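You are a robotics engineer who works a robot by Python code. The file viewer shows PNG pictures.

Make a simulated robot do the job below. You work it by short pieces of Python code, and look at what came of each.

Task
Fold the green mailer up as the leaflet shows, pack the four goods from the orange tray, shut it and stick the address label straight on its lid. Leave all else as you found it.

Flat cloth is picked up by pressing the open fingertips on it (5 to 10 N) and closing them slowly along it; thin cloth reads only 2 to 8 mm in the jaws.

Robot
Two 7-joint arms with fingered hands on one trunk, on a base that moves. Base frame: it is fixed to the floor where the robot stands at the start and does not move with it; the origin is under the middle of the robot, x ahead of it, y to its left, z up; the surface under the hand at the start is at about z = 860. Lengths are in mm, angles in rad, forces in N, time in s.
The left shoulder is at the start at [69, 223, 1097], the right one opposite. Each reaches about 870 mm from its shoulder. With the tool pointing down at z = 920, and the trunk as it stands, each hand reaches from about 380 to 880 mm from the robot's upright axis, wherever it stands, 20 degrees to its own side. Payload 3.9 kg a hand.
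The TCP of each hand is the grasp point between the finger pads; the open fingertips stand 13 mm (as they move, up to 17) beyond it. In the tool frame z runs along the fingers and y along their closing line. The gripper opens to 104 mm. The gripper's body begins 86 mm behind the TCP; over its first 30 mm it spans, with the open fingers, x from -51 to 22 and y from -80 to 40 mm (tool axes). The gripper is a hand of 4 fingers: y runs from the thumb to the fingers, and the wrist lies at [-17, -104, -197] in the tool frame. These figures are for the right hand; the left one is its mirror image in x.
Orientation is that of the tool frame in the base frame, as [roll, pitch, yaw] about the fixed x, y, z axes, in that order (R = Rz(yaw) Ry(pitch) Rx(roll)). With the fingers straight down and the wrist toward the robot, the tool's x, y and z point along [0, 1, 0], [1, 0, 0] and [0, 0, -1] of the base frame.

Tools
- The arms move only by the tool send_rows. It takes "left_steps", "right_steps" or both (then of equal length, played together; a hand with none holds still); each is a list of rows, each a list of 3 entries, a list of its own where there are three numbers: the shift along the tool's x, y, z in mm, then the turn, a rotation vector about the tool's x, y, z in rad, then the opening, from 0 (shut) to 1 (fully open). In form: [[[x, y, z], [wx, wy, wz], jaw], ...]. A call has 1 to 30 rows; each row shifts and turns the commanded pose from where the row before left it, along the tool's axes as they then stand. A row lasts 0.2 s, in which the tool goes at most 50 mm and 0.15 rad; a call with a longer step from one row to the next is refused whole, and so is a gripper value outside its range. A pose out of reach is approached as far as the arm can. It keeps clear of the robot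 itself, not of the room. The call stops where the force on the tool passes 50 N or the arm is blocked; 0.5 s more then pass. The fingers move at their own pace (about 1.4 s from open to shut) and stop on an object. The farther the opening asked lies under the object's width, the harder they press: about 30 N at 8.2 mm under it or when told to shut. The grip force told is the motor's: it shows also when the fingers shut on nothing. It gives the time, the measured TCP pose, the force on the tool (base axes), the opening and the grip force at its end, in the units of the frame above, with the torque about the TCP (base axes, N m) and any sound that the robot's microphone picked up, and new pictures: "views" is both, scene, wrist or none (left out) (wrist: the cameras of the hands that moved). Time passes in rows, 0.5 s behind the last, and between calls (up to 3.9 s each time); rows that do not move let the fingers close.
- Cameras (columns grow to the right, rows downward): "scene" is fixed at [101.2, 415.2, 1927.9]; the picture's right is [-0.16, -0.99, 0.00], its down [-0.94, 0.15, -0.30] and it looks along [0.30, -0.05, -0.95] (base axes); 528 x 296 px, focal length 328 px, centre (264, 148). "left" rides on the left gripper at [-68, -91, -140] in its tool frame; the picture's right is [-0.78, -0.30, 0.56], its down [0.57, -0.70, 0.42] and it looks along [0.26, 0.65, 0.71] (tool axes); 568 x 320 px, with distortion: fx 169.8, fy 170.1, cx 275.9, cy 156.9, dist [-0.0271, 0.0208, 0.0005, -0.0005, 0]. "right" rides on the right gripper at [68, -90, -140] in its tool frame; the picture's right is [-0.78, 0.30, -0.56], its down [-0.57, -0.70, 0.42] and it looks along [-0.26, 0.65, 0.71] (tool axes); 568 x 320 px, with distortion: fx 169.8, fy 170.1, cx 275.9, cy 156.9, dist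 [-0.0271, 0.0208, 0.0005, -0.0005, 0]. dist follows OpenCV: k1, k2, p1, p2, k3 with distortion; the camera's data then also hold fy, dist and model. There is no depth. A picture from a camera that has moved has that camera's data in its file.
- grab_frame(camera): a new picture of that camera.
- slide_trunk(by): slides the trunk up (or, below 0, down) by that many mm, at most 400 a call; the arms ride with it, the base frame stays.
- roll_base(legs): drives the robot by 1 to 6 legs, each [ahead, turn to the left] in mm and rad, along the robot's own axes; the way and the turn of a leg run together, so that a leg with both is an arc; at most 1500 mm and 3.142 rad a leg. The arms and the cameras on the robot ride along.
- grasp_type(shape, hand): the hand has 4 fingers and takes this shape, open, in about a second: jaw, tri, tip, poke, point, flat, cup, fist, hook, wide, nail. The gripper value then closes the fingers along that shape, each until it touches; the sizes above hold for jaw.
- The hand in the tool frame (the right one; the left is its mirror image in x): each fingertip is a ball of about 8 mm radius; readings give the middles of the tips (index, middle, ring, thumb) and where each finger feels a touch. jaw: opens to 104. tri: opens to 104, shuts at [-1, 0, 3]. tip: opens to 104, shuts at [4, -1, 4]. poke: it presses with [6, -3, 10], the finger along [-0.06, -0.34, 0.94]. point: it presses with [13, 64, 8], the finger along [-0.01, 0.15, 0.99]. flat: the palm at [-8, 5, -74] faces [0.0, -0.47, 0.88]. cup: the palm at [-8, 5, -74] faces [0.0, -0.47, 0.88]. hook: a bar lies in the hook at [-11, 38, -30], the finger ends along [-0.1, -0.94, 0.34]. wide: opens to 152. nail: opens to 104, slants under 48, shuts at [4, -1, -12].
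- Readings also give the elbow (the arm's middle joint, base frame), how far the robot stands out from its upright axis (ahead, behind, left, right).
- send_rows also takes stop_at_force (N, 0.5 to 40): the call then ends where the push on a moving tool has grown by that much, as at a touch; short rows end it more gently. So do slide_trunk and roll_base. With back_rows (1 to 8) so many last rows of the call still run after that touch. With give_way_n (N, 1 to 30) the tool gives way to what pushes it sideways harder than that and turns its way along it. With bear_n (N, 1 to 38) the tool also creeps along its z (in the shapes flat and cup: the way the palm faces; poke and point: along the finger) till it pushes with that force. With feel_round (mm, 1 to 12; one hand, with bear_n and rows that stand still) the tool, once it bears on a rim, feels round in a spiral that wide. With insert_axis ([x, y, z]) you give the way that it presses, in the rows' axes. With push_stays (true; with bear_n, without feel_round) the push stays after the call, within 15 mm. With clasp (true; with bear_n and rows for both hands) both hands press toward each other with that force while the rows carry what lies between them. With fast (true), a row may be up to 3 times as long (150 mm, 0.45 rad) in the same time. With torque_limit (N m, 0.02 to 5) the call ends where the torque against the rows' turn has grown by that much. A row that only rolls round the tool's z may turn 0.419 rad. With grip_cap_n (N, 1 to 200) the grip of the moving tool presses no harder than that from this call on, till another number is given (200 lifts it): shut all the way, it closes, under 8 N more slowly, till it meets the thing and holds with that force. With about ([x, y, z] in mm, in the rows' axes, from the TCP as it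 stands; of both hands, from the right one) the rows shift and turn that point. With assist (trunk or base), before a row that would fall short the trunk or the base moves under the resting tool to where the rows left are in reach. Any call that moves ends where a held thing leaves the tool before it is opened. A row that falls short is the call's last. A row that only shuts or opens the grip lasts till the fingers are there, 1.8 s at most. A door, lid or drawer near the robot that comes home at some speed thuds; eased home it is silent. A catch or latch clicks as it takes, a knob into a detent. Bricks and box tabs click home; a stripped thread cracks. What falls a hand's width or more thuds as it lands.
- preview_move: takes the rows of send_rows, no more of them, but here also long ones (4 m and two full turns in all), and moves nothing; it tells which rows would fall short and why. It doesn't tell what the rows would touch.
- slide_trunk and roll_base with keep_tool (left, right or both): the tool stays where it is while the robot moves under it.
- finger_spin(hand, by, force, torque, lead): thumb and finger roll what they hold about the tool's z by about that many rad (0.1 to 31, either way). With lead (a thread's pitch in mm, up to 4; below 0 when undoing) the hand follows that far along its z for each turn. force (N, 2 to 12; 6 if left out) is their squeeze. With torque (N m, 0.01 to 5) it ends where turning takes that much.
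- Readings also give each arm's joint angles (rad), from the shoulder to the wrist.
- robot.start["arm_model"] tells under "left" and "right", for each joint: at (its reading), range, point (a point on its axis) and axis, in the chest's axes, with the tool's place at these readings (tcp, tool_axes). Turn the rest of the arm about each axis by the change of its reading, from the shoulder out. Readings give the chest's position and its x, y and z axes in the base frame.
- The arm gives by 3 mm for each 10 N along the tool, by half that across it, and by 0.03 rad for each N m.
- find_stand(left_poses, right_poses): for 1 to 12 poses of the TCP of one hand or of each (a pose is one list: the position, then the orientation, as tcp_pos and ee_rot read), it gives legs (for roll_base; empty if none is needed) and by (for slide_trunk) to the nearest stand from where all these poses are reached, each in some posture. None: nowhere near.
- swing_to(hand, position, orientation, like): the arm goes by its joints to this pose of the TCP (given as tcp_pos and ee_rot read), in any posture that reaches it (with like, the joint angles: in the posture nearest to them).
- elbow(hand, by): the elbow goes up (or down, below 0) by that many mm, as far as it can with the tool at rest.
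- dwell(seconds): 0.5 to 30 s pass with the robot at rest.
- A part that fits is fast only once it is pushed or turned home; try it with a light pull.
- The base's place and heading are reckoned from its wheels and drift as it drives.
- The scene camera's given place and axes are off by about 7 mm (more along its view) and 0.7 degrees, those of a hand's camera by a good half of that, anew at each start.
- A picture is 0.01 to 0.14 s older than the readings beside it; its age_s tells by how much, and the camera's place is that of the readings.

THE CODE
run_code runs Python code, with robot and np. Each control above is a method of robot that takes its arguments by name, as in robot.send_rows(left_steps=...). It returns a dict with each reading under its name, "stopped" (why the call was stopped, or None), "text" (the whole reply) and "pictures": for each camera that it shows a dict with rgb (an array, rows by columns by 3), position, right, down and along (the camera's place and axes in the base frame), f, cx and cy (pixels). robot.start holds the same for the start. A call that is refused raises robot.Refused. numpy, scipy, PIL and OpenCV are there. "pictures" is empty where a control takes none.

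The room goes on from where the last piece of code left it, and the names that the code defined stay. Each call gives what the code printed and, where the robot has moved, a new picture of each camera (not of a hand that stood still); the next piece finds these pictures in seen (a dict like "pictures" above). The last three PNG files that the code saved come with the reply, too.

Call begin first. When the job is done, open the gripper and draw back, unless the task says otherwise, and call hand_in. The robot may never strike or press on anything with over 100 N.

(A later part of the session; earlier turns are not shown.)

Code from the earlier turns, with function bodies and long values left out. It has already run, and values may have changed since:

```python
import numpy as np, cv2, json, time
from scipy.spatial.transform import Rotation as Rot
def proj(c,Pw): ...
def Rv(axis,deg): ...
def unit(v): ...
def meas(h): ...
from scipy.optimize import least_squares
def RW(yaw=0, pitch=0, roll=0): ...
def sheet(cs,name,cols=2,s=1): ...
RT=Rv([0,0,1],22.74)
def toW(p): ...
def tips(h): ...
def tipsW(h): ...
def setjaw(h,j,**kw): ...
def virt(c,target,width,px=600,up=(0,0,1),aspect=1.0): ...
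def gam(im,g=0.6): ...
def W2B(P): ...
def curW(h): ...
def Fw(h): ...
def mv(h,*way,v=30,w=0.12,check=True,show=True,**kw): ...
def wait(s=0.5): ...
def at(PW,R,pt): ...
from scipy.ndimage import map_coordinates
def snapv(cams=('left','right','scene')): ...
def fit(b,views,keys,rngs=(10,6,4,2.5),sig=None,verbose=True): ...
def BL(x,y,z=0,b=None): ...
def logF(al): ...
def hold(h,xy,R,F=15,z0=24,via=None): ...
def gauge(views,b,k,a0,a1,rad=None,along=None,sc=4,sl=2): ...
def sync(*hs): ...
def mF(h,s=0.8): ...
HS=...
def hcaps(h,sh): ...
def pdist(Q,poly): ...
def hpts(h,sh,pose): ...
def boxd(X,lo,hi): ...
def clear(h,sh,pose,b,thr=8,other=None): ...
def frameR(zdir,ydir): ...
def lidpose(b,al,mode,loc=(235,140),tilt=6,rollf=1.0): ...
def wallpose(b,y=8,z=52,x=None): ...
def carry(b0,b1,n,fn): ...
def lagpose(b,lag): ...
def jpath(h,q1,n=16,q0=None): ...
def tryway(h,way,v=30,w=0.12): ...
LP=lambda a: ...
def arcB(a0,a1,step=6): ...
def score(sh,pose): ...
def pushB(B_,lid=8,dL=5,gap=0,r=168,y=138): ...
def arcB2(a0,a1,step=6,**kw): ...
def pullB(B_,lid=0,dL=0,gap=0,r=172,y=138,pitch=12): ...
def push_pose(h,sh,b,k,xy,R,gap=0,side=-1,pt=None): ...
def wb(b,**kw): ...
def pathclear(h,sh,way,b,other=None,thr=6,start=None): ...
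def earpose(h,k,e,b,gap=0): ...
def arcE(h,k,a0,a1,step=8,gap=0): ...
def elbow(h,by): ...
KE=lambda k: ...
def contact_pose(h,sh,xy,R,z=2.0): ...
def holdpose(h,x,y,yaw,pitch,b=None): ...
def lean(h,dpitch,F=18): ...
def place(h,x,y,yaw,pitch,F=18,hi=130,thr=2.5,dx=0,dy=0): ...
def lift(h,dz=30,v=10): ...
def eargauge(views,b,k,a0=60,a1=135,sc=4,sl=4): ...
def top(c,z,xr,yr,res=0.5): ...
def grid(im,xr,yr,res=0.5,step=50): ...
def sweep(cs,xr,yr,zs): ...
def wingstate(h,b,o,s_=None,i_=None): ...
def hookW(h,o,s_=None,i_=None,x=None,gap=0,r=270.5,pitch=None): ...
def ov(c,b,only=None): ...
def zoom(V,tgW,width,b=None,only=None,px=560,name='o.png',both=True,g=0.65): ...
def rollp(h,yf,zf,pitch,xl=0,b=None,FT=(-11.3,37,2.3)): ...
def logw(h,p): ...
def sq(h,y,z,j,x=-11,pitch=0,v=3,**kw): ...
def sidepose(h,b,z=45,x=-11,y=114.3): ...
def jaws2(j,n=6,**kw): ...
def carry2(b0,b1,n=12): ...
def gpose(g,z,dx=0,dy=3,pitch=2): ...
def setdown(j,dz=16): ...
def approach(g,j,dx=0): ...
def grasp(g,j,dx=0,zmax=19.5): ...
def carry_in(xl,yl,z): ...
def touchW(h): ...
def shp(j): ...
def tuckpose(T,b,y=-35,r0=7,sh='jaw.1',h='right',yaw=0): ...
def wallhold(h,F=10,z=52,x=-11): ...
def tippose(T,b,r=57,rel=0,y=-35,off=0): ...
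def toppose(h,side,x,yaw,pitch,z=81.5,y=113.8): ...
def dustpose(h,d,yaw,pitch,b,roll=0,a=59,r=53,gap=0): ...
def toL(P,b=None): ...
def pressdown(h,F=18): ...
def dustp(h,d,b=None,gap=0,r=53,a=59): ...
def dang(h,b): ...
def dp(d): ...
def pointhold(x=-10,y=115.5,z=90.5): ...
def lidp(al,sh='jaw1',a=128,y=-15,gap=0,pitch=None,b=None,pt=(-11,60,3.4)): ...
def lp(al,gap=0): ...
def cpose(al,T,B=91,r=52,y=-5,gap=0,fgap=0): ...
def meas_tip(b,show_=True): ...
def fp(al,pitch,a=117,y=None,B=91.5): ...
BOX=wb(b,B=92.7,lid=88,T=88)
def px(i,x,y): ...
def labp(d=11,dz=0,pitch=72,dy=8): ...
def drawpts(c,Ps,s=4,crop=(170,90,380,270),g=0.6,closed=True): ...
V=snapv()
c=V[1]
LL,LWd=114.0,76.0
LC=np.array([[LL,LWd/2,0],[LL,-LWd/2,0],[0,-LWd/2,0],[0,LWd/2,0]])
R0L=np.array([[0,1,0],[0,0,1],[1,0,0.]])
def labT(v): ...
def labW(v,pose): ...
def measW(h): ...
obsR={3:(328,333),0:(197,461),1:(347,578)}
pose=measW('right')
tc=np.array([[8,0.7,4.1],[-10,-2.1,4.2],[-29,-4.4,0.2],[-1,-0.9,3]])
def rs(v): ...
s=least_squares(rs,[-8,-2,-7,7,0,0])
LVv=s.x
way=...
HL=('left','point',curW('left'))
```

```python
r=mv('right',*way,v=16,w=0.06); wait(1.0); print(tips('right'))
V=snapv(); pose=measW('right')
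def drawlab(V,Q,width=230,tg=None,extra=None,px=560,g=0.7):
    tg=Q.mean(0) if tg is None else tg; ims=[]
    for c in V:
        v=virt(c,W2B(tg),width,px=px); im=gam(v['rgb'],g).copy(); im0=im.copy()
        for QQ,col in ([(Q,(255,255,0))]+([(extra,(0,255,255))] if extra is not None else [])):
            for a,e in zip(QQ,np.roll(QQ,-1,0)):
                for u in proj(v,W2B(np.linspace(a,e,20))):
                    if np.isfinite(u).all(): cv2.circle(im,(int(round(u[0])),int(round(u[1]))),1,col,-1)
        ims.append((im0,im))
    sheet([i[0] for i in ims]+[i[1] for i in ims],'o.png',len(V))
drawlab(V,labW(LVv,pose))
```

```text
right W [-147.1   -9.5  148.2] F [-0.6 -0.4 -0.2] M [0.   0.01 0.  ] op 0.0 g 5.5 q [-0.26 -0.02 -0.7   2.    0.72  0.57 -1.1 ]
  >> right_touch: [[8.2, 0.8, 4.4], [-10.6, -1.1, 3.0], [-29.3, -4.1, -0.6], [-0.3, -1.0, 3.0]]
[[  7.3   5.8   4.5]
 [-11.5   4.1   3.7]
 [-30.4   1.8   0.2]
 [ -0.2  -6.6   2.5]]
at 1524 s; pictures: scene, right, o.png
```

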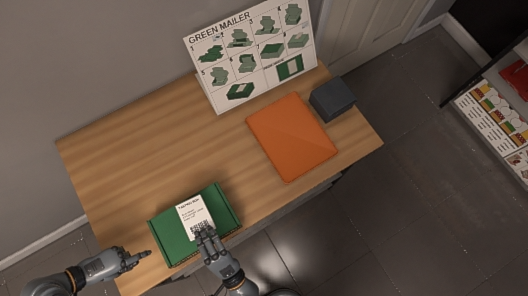

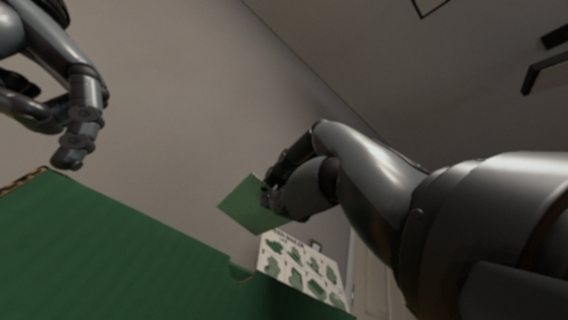

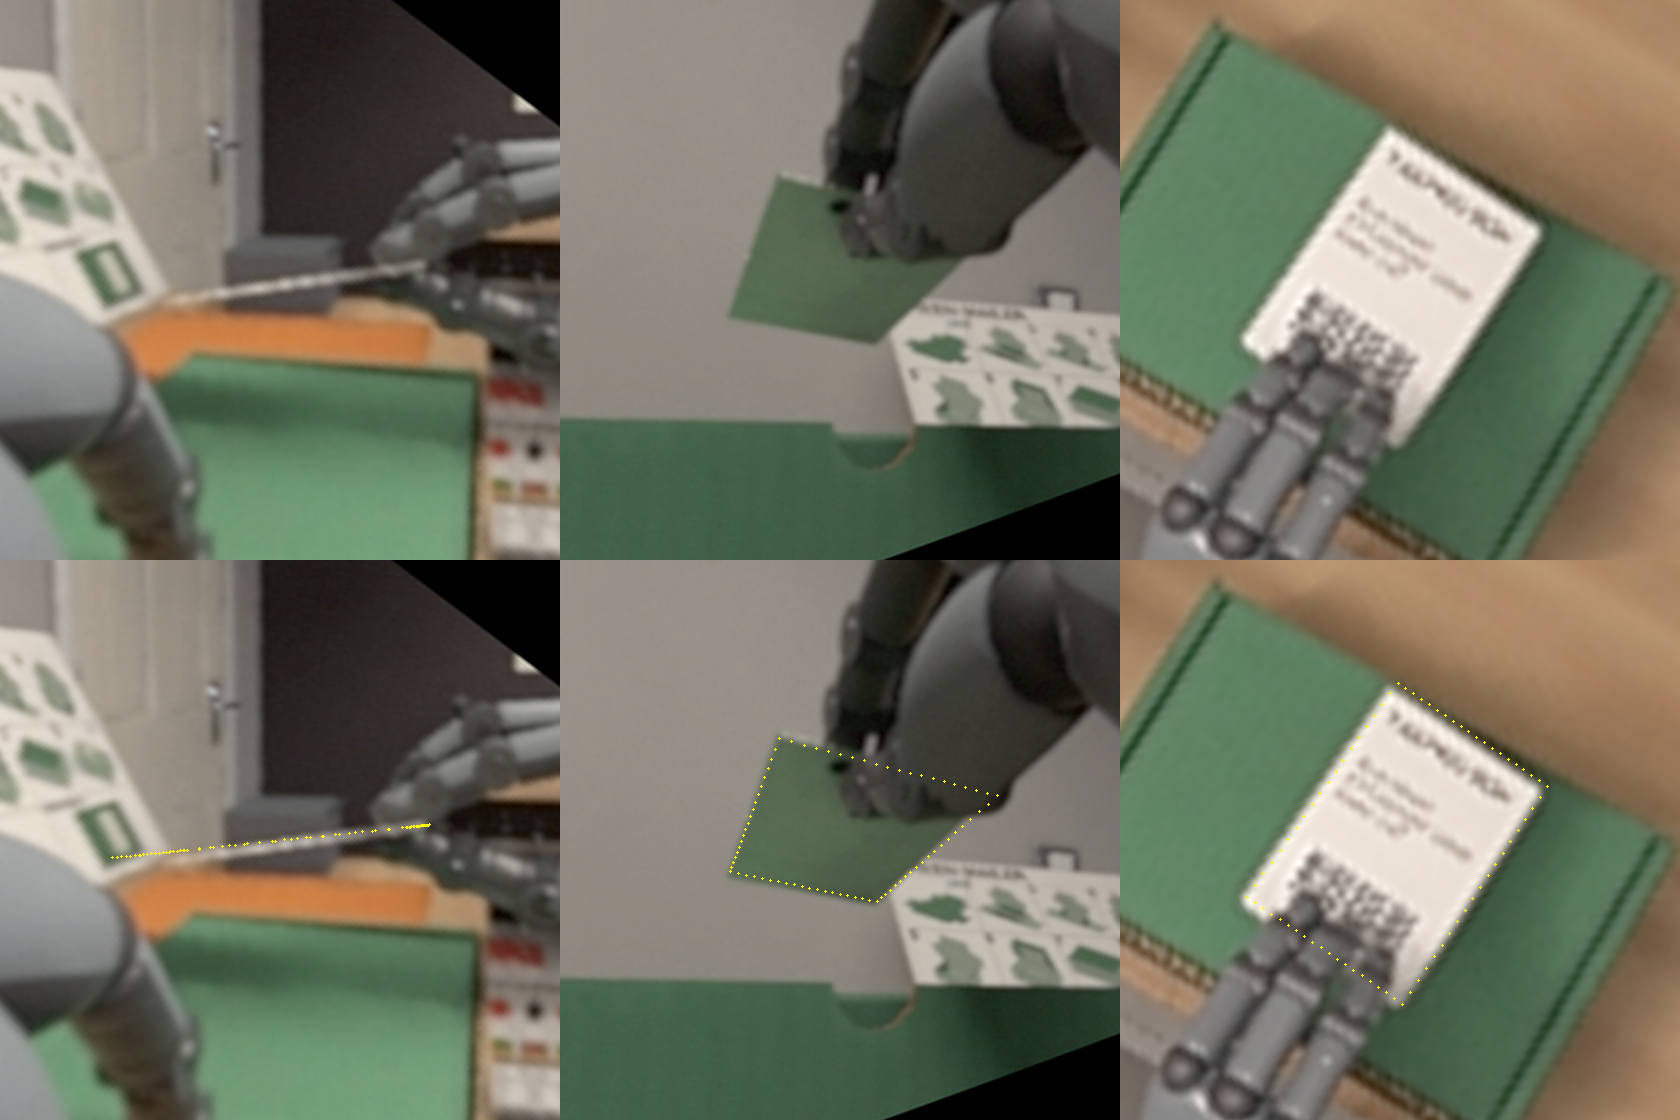

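```python
LVv[4]+=1.5
ZL=78.8   # lid top near the hinge
def labgoal(theta,h,xf=55.0,y=-19,yaw=0,roll_=0,v=None):
    """TCP pose that puts the label's far edge at box-local (xf,y), h above the lid, nose down by theta"""
    t,Rl=labT(LVv if v is None else v)
    Mw=Rv([0,0,1],BOX['yaw']+yaw)@Rv([0,1,0],theta)@Rv([1,0,0],roll_)
    org=BL(xf,y,ZL+h)-Mw@[LL,0,0]; M=Mw@Rl.T
    return (org-M@t,RT@M)
HS['jawL']=[[(9,21,-28),(8,13,-10),(7.2,6,4)],[(-11,39,-25),(-11,20,-8),(-11,5,3)],[(-31,29,-29),(-31,15,-12),(-30.6,3,1)],[(3,-32,-48),(1,-14.5,-15),(0,-7,3)]]
for th in (13,15,17,19):
    ps=labgoal(th,0); print(th,ps[0].round(1),clear('right','jawL',ps,BOX,12))
def lfing(x,y,z,yaw=-68,pitch=12): return at(BL(x,y,z),RW(BOX['yaw']+yaw,pitch),(-12.8,64,1))
ps=labgoal(17,12); HRp=('right','jaw0',ps)
wayL=[lfing(20,120,135),lfing(47,30,128)]
print(tryway('right',[ps,labgoal(17,0)]),pathclear('left','point',wayL+[lfing(48,-19,92)],BOX,other=HRp,thr=10),tryway('left',wayL+[lfing(48,-19,92)]))
```

```text
13 [-147.8   -9.   103.8] {'F': (-3.1, 'th2'), 'lid': (1.1, 'th2'), 'T': (1.1, 'th2')}
15 [-146.9   -9.1  107.5] {'F': (1.4, 'th2'), 'lid': (5.5, 'th2'), 'T': (5.5, 'th2')}
17 [-145.8   -9.1  111.1] {'F': (6.0, 'th2'), 'lid': (9.9, 'th2'), 'T': (9.9, 'th2')}
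19 [-144.6   -9.1  114.7] {'F': (10.5, 'th2')}
ok {'lid': (4.4, 'idx3', [-60.0, 45.0, 80.0])} ok
at 1524 s; pictures: scene
```

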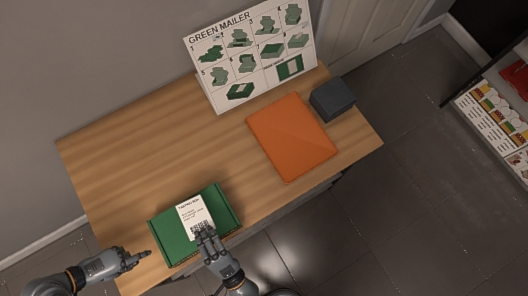

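```python
mv('right',labgoal(16,12),v=5,w=0.03)
mv('left',*wayL,v=20); wait(1.0); sync()
V=snapv(); pose=measW('right')
b=fit(BOX,[V[0],V[2],V[1]],['x','y','yaw'],rngs=(4,3,2.5))
def target(b): return np.array([BL(55,-19+38,ZL,b),BL(55,-19-38,ZL,b),BL(-59,-19-38,ZL-2,b),BL(-59,-19+38,ZL-2,b)])
drawlab(V,labW(LVv,pose),extra=target(b),width=260)
```

```text
right W [-146.5   -8.1  121. ] F [-0.3 -0.1 -0.1] M [0.01 0.02 0.  ] op 0.0 g 5.4 q [-0.31  0.   -0.65  2.06  0.81  0.35 -1.24]
  >> right_touch: [[8.3, -0.2, 3.8], [-10.9, -2.3, 3.8], [-29.8, -3.6, -0.5], [-0.9, -0.9, 3.3]]
left W [-59.3  93.4 114.2] F [0.1 0.4 0.1] M [ 0.01 -0.01  0.01] op 95.9 g 0.0 q [ 0.64  0.66 -0.4   1.74  1.31 -1.23 -0.46]
  >> right_touch: [[7.9, -0.2, 4.4], [-9.4, -1.8, 3.9], [-28.9, -4.0, -0.5], [-0.4, -1.4, 3.2]]
fit x=-96.6(0.4) y=0.4(0.3) yaw=-0.7(0.3) n [326, 283, 53] med 0.26
at 1529 s; pictures: scene, right, left, o.png
```

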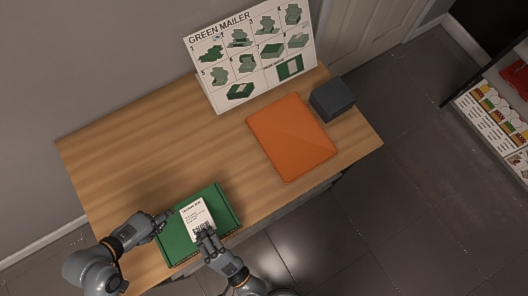

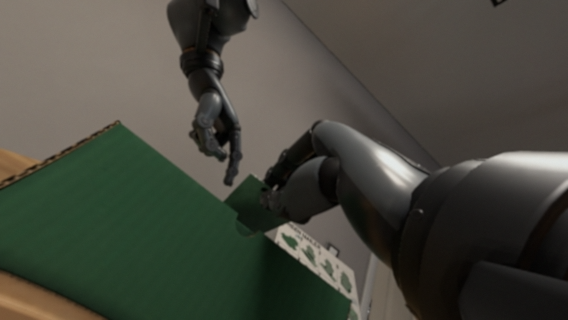

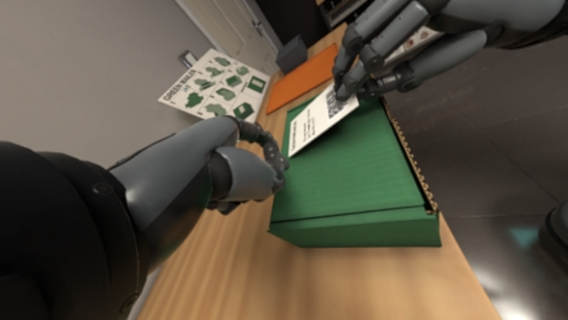

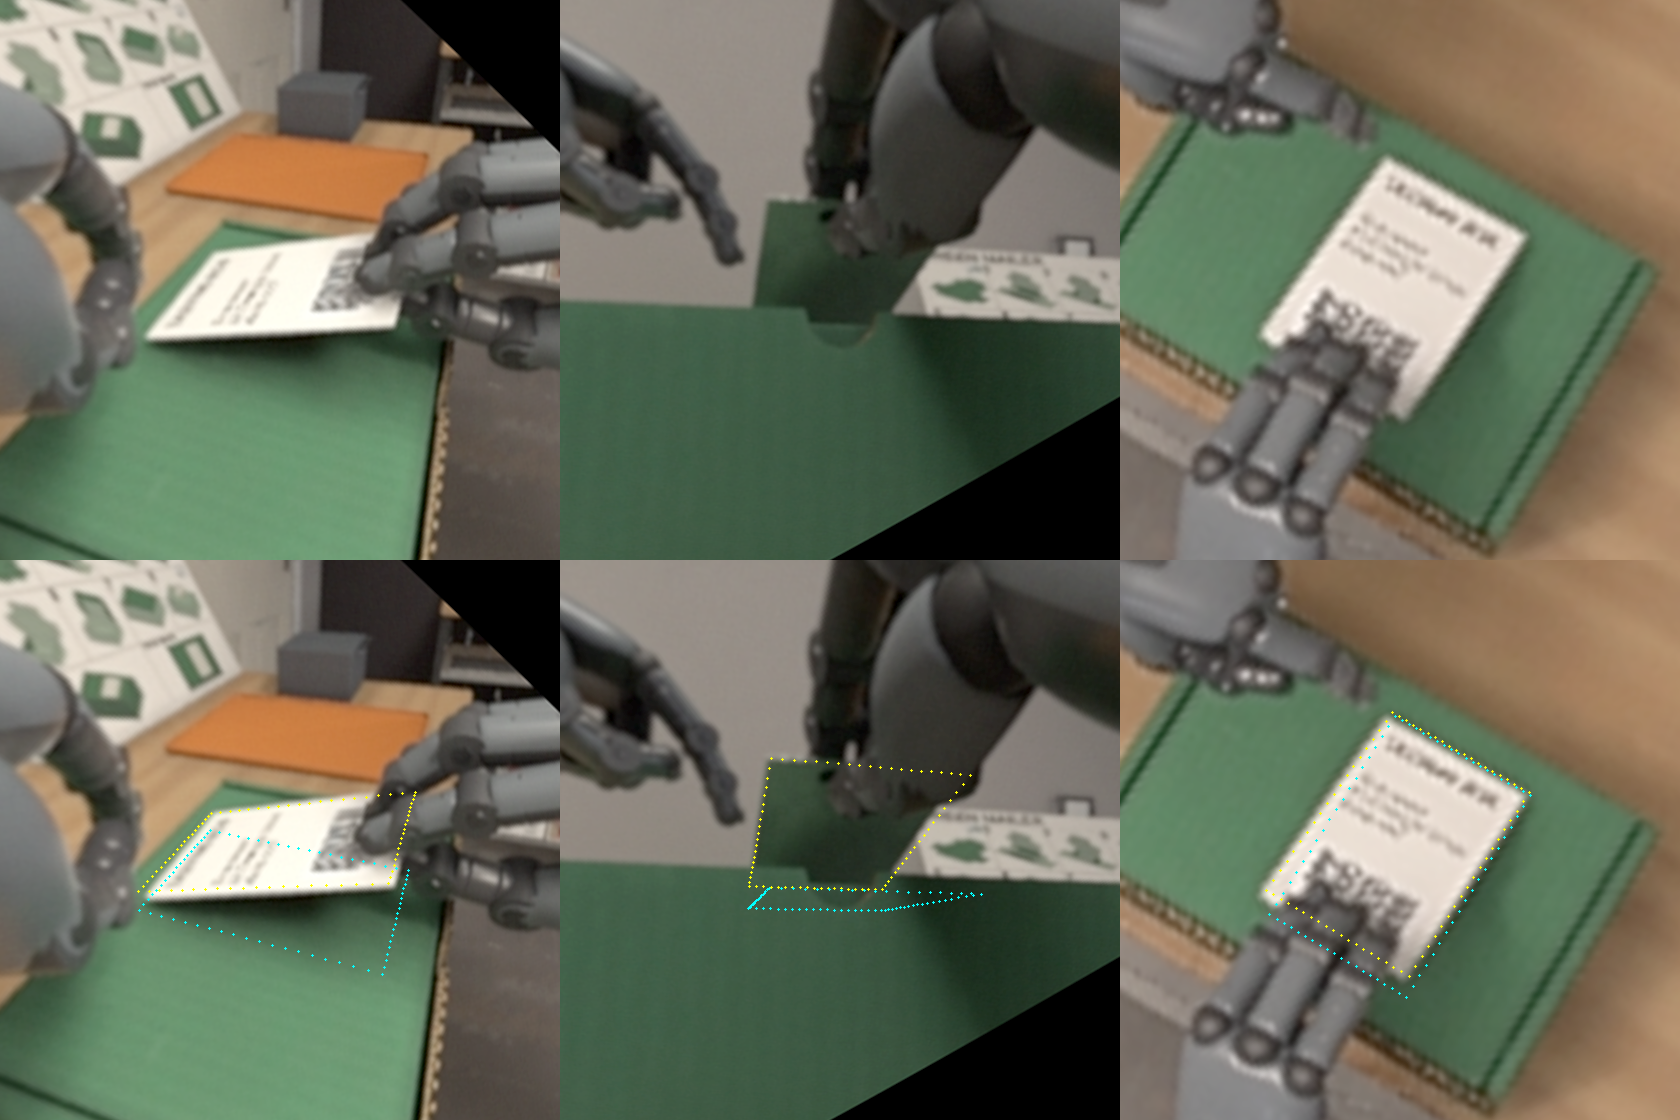

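```python
def labfit(Vs,mk,x0,sg,rngs=(4,2.5,2),tr=(0.06,0.94),verbose=True):
    """mk(x)->4 corners in W; edges of the white label against its surround"""
    x=np.array(x0,float)
    for rg in rngs:
        Q=mk(x); M=[]
        for c in Vs:
            I=c['rgb'].astype(np.float32); I=0.5*(I[...,0]+I[...,2]); cen=proj(c,W2B(Q.mean(0))); wh=np.percentile(map_coordinates(I,proj(c,W2B(Q.mean(0)+0.35*(Q-Q.mean(0))))[:,::-1].T,order=1),75)
            for e in range(4):
                for f in np.linspace(tr[0],tr[1],18):
                    P=Q[e]+(Q[(e+1)%4]-Q[e])*f; u=proj(c,W2B(P)); d=proj(c,W2B(P+0.01*(Q[(e+1)%4]-Q[e])))-u
                    if not np.isfinite(u).all(): continue
                    n=unit([-d[1],d[0]]); n=n if n@(u-cen)>0 else -n
                    ss=np.arange(-rg-1,rg+1.01,0.2); pr=map_coordinates(I,(u+ss[:,None]*n)[:,::-1].T,order=3,mode='nearest')
                    gr=-np.gradient(pr); j=gr[5:-5].argmax()+5
                    hi=pr[max(0,j-8)]; lo=pr[min(len(pr)-1,j+8)]
                    if hi<0.85*wh or lo>0.7*wh or j in (5,len(ss)-6): continue
                    k0=max(0,j-8); seg=pr[k0:j+9]; th=(hi+lo)/2; kk=np.where((seg[:-1]>=th)&(seg[1:]<th))[0]
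                    if len(kk)==0: continue
                    k=kk[-1]; off=ss[k0+k]+0.2*(seg[k]-th)/(seg[k]-seg[k+1])
                    M.append((c,e,f,u+n*off,n))
        def rs(z):
            Q=mk(z[:-1]); return np.r_[[(proj(c,W2B(Q[e]+(Q[(e+1)%4]-Q[e])*f))-u)@n+z[-1] for c,e,f,u,n in M],(z[:-1]-x0)/np.array(sg),z[-1]/0.1]
        s=least_squares(rs,np.r_[x,0],loss='cauchy',f_scale=0.4); x=s.x[:-1]
    sd=np.sqrt(np.diag(np.linalg.pinv(s.jac.T@s.jac)))*0.4
    if verbose: print('label',x.round(1),'sd',sd[:-1].round(1),'bias %.2f'%s.x[-1],'n',len(M),'med %.2f'%np.median(np.abs(s.fun[:len(M)])))
    return x
BOX=b
v1=labfit([V[0],V[2]],lambda v:labW(v,pose),LVv+[0,-1,-2,0,1,0],[3,2,3,3,3,3],rngs=(5,3,2))
print(LVv.round(1)); print(np.array([toL(q_) for q_ in labW(v1,pose)]).round(1))
for cams in ([V[0]],[V[2]]):
    bb=fit(BOX,cams,['x','y','yaw'],rngs=(3,2.5)); v_=labfit(cams,lambda v:labW(v,pose),v1,[3,1,3,1,1,3],rngs=(3,2))
    Q=np.array([toL(q_,bb) for q_ in labW(v_,pose)]); d=(Q[0]+Q[1]-Q[2]-Q[3]); print(cams[0]['name'],'far mid',((Q[0]+Q[1])/2).round(1),'yaw %.1f'%np.degrees(np.arctan2(d[1],d[0])))
drawlab(V,labW(v1,pose),extra=target(b),width=200)
```

```text
label [-6.7  0.  -7.9  5.7  5.7 -2.5] sd [0.3 0.3 0.4 0.2 0.3 0.3] bias 0.24 n 105 med 0.07
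[-7.9 -1.3 -5.6  8.4  4.3 -2.5]
[[ 49.8  20.2  88. ]
 [ 50.6 -55.7  91.4]
 [-58.  -55.3 126. ]
 [-58.9  20.6 122.5]]
fit x=-95.7(0.5) y=0.3(0.3) yaw=-0.9(0.3) n [298] med 0.23
label [-6.5  0.2 -7.6  5.4  5.6 -2.4] sd [0.6 0.4 0.3 0.2 0.2 0.3] bias 0.02 n 52 med 0.08
left far mid [ 49.8 -17.1  89.9] yaw 0.0
fit x=-94.6(1.1) y=-0.6(0.9) yaw=-1.1(0.7) n [286] med 0.21
label [-6.8  0.  -8.5  5.8  5.7 -2.4] sd [0.4 0.4 0.5 0.4 0.4 0.4] bias 0.27 n 53 med 0.04
scene far mid [ 47.8 -16.4  89.7] yaw 0.3
at 1529 s; pictures: o.png
```

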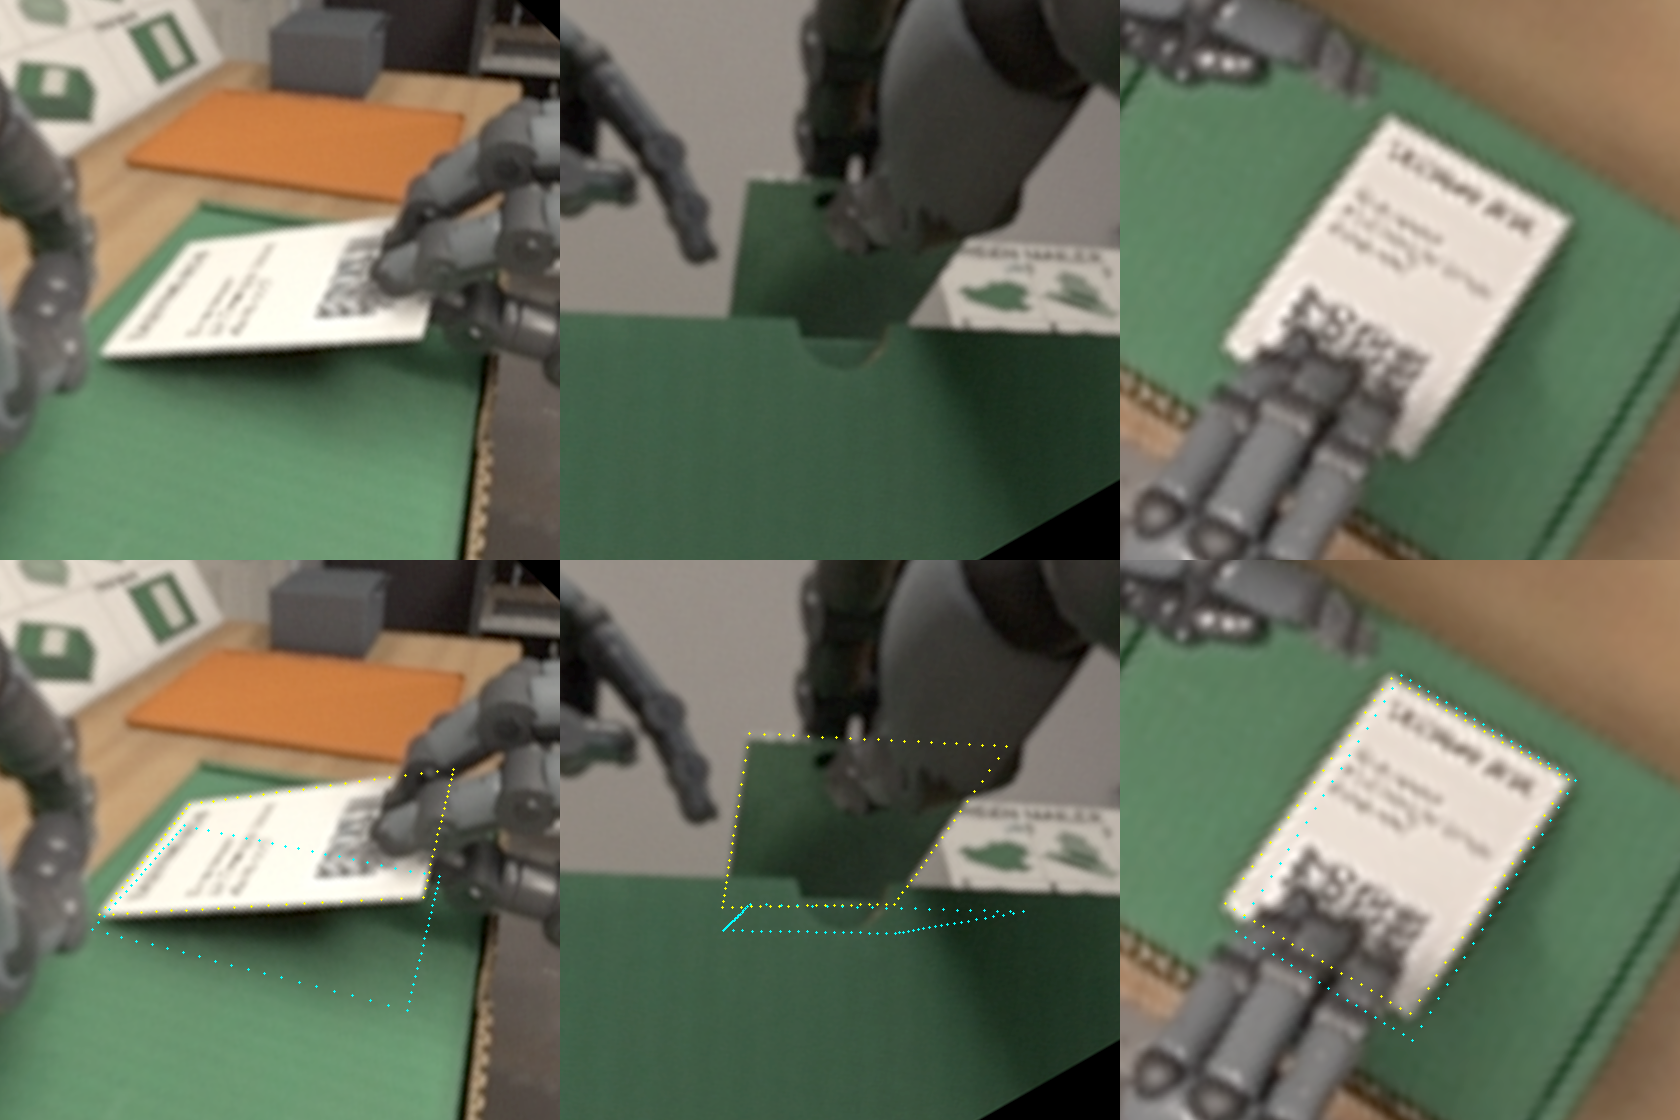

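```python
import inspect
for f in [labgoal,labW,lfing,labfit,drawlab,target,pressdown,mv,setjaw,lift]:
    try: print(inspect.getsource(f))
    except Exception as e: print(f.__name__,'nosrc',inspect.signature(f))
print(LVv,v1,LC,LL,ZL,BOX)
print(curW('right'),curW('left'))
V=snapv()
drawlab(V,labW(v1,measW('right')),extra=target(BOX),width=200)
```

```text
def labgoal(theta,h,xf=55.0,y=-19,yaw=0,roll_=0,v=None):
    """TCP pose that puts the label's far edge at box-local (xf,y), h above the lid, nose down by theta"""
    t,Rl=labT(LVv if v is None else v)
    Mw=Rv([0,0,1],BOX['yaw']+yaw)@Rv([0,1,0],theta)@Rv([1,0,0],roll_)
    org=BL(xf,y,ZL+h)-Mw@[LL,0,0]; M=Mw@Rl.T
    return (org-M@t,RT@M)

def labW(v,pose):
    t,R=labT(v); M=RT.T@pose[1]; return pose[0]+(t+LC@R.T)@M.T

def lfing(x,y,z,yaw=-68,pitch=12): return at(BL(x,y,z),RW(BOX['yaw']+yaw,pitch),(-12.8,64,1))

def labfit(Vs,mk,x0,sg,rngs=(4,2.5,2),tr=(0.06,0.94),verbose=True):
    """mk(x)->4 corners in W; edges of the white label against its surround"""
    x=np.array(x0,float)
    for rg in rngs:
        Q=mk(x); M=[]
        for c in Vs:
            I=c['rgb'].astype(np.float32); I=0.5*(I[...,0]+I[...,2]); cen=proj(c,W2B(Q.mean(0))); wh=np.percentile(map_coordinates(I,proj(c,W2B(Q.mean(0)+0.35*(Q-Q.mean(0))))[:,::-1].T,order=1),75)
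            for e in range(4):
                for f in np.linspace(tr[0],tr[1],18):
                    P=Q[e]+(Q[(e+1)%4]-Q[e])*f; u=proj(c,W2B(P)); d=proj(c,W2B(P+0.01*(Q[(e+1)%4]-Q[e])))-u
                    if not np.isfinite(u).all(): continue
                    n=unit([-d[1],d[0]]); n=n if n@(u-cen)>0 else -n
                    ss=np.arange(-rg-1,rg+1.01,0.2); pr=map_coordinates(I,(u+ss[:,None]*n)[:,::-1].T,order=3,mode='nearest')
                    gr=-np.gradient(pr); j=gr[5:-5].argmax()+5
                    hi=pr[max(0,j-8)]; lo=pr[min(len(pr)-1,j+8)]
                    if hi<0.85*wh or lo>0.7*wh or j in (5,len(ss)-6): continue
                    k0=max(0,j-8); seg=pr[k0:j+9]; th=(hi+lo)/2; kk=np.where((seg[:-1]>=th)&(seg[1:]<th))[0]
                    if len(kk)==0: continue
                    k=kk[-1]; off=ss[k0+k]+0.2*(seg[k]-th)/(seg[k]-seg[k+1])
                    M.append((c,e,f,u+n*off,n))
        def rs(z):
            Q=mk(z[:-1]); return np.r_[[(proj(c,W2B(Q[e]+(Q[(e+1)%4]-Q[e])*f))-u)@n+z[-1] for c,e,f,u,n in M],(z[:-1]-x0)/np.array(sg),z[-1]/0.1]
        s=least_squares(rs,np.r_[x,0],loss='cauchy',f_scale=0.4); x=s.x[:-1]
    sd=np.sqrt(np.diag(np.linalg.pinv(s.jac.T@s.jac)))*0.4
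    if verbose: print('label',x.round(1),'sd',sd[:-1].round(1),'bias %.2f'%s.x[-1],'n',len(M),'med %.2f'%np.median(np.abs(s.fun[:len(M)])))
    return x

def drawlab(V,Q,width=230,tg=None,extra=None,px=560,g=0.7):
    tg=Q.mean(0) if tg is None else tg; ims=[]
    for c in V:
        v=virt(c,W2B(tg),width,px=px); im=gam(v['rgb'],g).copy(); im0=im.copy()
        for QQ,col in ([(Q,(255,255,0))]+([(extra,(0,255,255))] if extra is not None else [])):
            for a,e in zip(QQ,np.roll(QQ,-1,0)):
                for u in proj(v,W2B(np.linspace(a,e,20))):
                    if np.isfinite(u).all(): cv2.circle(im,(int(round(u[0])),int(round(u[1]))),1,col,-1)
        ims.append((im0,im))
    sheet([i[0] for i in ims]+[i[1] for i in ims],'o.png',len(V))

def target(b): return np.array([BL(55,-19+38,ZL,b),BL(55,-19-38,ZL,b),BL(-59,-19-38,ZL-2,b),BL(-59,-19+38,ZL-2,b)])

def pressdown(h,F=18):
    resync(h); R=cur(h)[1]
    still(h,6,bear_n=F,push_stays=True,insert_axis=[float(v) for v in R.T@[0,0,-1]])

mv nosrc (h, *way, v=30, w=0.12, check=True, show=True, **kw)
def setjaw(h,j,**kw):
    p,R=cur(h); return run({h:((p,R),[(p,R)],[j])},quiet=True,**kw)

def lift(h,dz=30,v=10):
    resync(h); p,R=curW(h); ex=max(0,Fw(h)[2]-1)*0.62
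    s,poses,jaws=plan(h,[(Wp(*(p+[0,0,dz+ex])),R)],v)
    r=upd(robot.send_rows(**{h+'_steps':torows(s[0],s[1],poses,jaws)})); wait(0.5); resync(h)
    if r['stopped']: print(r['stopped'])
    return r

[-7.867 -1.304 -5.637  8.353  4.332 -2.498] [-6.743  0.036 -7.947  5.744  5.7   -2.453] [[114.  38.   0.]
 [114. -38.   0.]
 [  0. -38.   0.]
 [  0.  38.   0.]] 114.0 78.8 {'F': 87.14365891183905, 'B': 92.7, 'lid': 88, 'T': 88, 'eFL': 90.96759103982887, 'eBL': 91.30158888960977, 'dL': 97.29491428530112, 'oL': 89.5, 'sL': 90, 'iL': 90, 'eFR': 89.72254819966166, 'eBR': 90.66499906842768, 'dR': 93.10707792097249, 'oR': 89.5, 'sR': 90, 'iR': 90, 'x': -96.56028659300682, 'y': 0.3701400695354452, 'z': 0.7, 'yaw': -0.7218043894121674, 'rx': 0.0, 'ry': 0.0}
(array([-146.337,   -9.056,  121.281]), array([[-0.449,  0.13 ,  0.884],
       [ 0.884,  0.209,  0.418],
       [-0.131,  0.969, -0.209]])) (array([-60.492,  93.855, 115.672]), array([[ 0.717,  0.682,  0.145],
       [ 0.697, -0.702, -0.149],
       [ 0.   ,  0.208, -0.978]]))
at 1529 s; pictures: o.png
```

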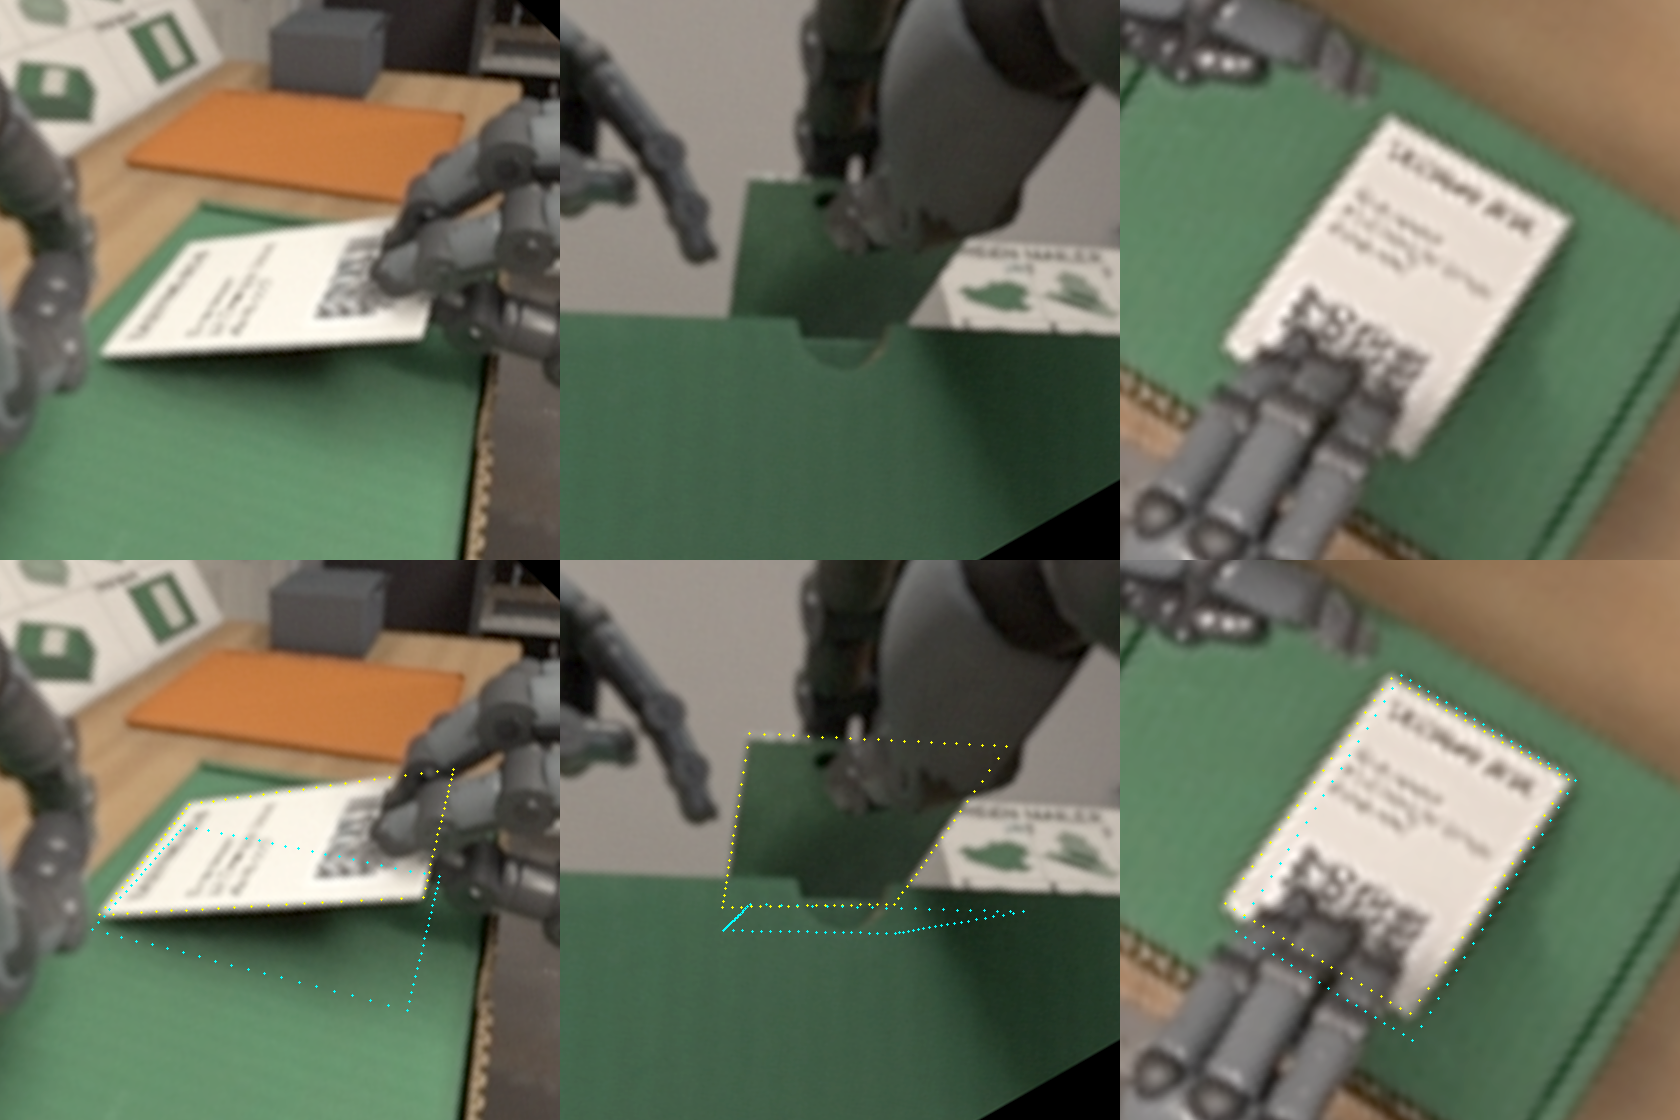

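```python
LVv=np.array(v1)
g=labgoal(16,5); print(g[0], curW('right')[0])
print('path',pathclear('right','jaw0',[g],BOX))
r=mv('right',g,v=10,stop_at_force=4); wait(0.6); logw('right','h5')
V=snapv(); pose=measW('right')
v2=labfit([V[0],V[2]],lambda x:labW(x,pose),LVv,[3,3,3,3,3,3])
Q=labW(v2,pose); print(np.array([toL(q) for q in Q]).round(1))
drawlab(V,Q,extra=target(BOX),width=200)
```

```text
[-143.965  -10.92   113.135] [-146.337   -9.056  121.281]
path {}
right W [-142.3   -9.8  113.8] F [ 0.3 -0.4  0.2] M [0.04 0.01 0.01] op 0.0 g 5.8 q [-0.27  0.04 -0.67  2.01  0.82  0.46 -1.18]
  >> right_touch: [[7.5, -0.3, 3.7], [-10.4, -2.4, 2.3], [-28.6, -3.6, -0.1], [-1.0, -1.6, 2.4]]
h5 F [-0.7 -0.4 -0.2] other [-0.4 -0.1  0.4] None [[8.3, 0.3, 4.5], [-9.8, -2.2, 3.5], [-28.6, -3.8, -0.3], [-0.9, -2.0, 3.4]] 0.0
label [ -7.3   0.  -10.4   5.6   5.8  -2.4] sd [0.3 0.3 0.4 0.2 0.3 0.3] bias 0.24 n 104 med 0.07
[[ 54.1  19.2  84. ]
 [ 53.8 -56.8  84.4]
 [-55.6 -56.3 116.3]
 [-55.4  19.7 115.9]]
at 1531 s; pictures: scene, right, o.png
```

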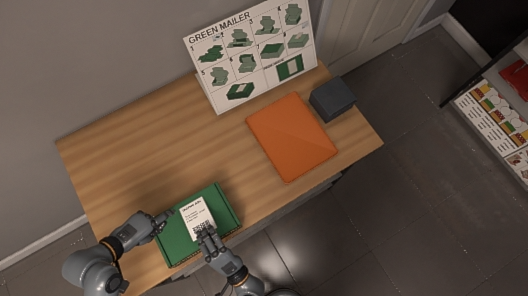

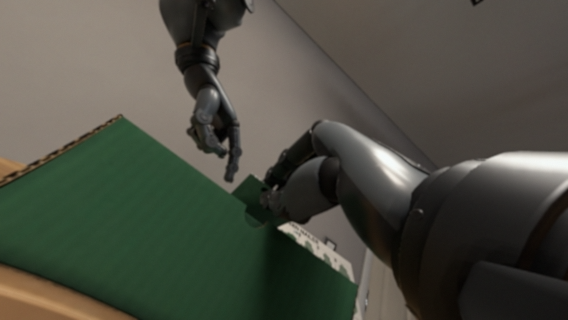

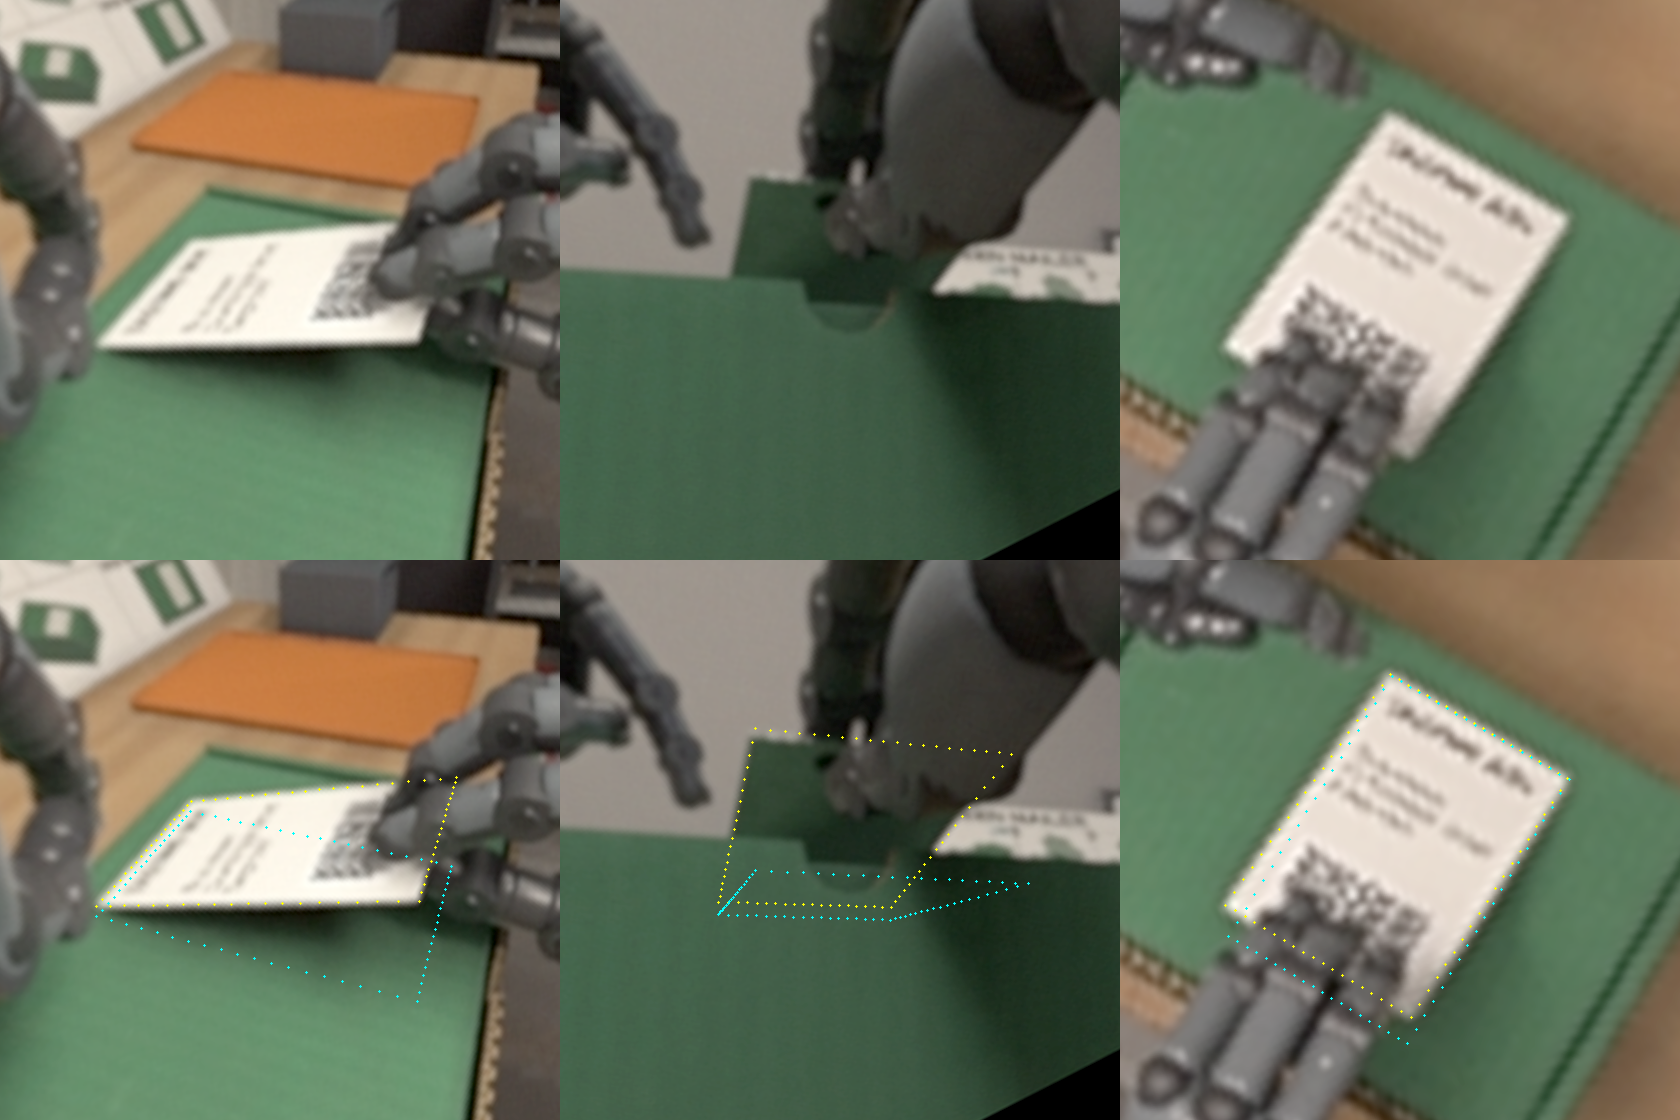

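```python
g=labgoal(16,0,xf=55.5); print('path',pathclear('right','jaw0',[g],BOX))
r=mv('right',g,v=5,stop_at_force=2.5); wait(0.6); logw('right','h0')
w=[lfing(47,0,118),lfing(47,-19,105)]
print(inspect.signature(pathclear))
print('path',pathclear('left','point',w,BOX))
r=mv('left',*w,v=20,stop_at_force=3); wait(0.6); logw('left','hover')
V=snapv(); pose=measW('right')
v2=labfit([V[0],V[2]],lambda x:labW(x,pose),v2,[3,3,3,3,3,3])
Q=labW(v2,pose); print(np.array([toL(q) for q in Q]).round(1))
print([toL(t).round(1) for t in tipsW('left')])
drawlab(V,Q,extra=target(BOX),width=200)
```

```text
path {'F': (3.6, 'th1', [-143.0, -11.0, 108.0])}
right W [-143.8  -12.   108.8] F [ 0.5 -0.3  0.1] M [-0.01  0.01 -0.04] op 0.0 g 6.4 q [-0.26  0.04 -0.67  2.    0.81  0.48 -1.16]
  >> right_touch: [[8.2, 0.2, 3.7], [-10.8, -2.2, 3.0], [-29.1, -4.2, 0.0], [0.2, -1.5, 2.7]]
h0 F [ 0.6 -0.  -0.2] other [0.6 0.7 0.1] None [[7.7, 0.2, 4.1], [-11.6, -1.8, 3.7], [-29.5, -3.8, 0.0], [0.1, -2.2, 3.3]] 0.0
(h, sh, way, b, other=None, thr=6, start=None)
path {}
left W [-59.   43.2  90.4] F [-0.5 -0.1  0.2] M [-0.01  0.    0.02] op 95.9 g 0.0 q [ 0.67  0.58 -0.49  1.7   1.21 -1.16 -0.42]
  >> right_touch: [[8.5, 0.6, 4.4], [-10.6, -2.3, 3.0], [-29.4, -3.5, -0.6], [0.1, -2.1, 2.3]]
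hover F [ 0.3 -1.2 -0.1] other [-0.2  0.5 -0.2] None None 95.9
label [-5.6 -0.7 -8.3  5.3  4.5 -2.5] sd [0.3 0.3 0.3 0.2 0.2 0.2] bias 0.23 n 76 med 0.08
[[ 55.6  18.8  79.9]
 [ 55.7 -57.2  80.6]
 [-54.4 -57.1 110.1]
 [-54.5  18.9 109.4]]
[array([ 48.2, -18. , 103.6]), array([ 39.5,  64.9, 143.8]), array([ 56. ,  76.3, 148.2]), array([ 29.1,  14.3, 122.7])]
at 1535 s; pictures: scene, right, left, o.png
```

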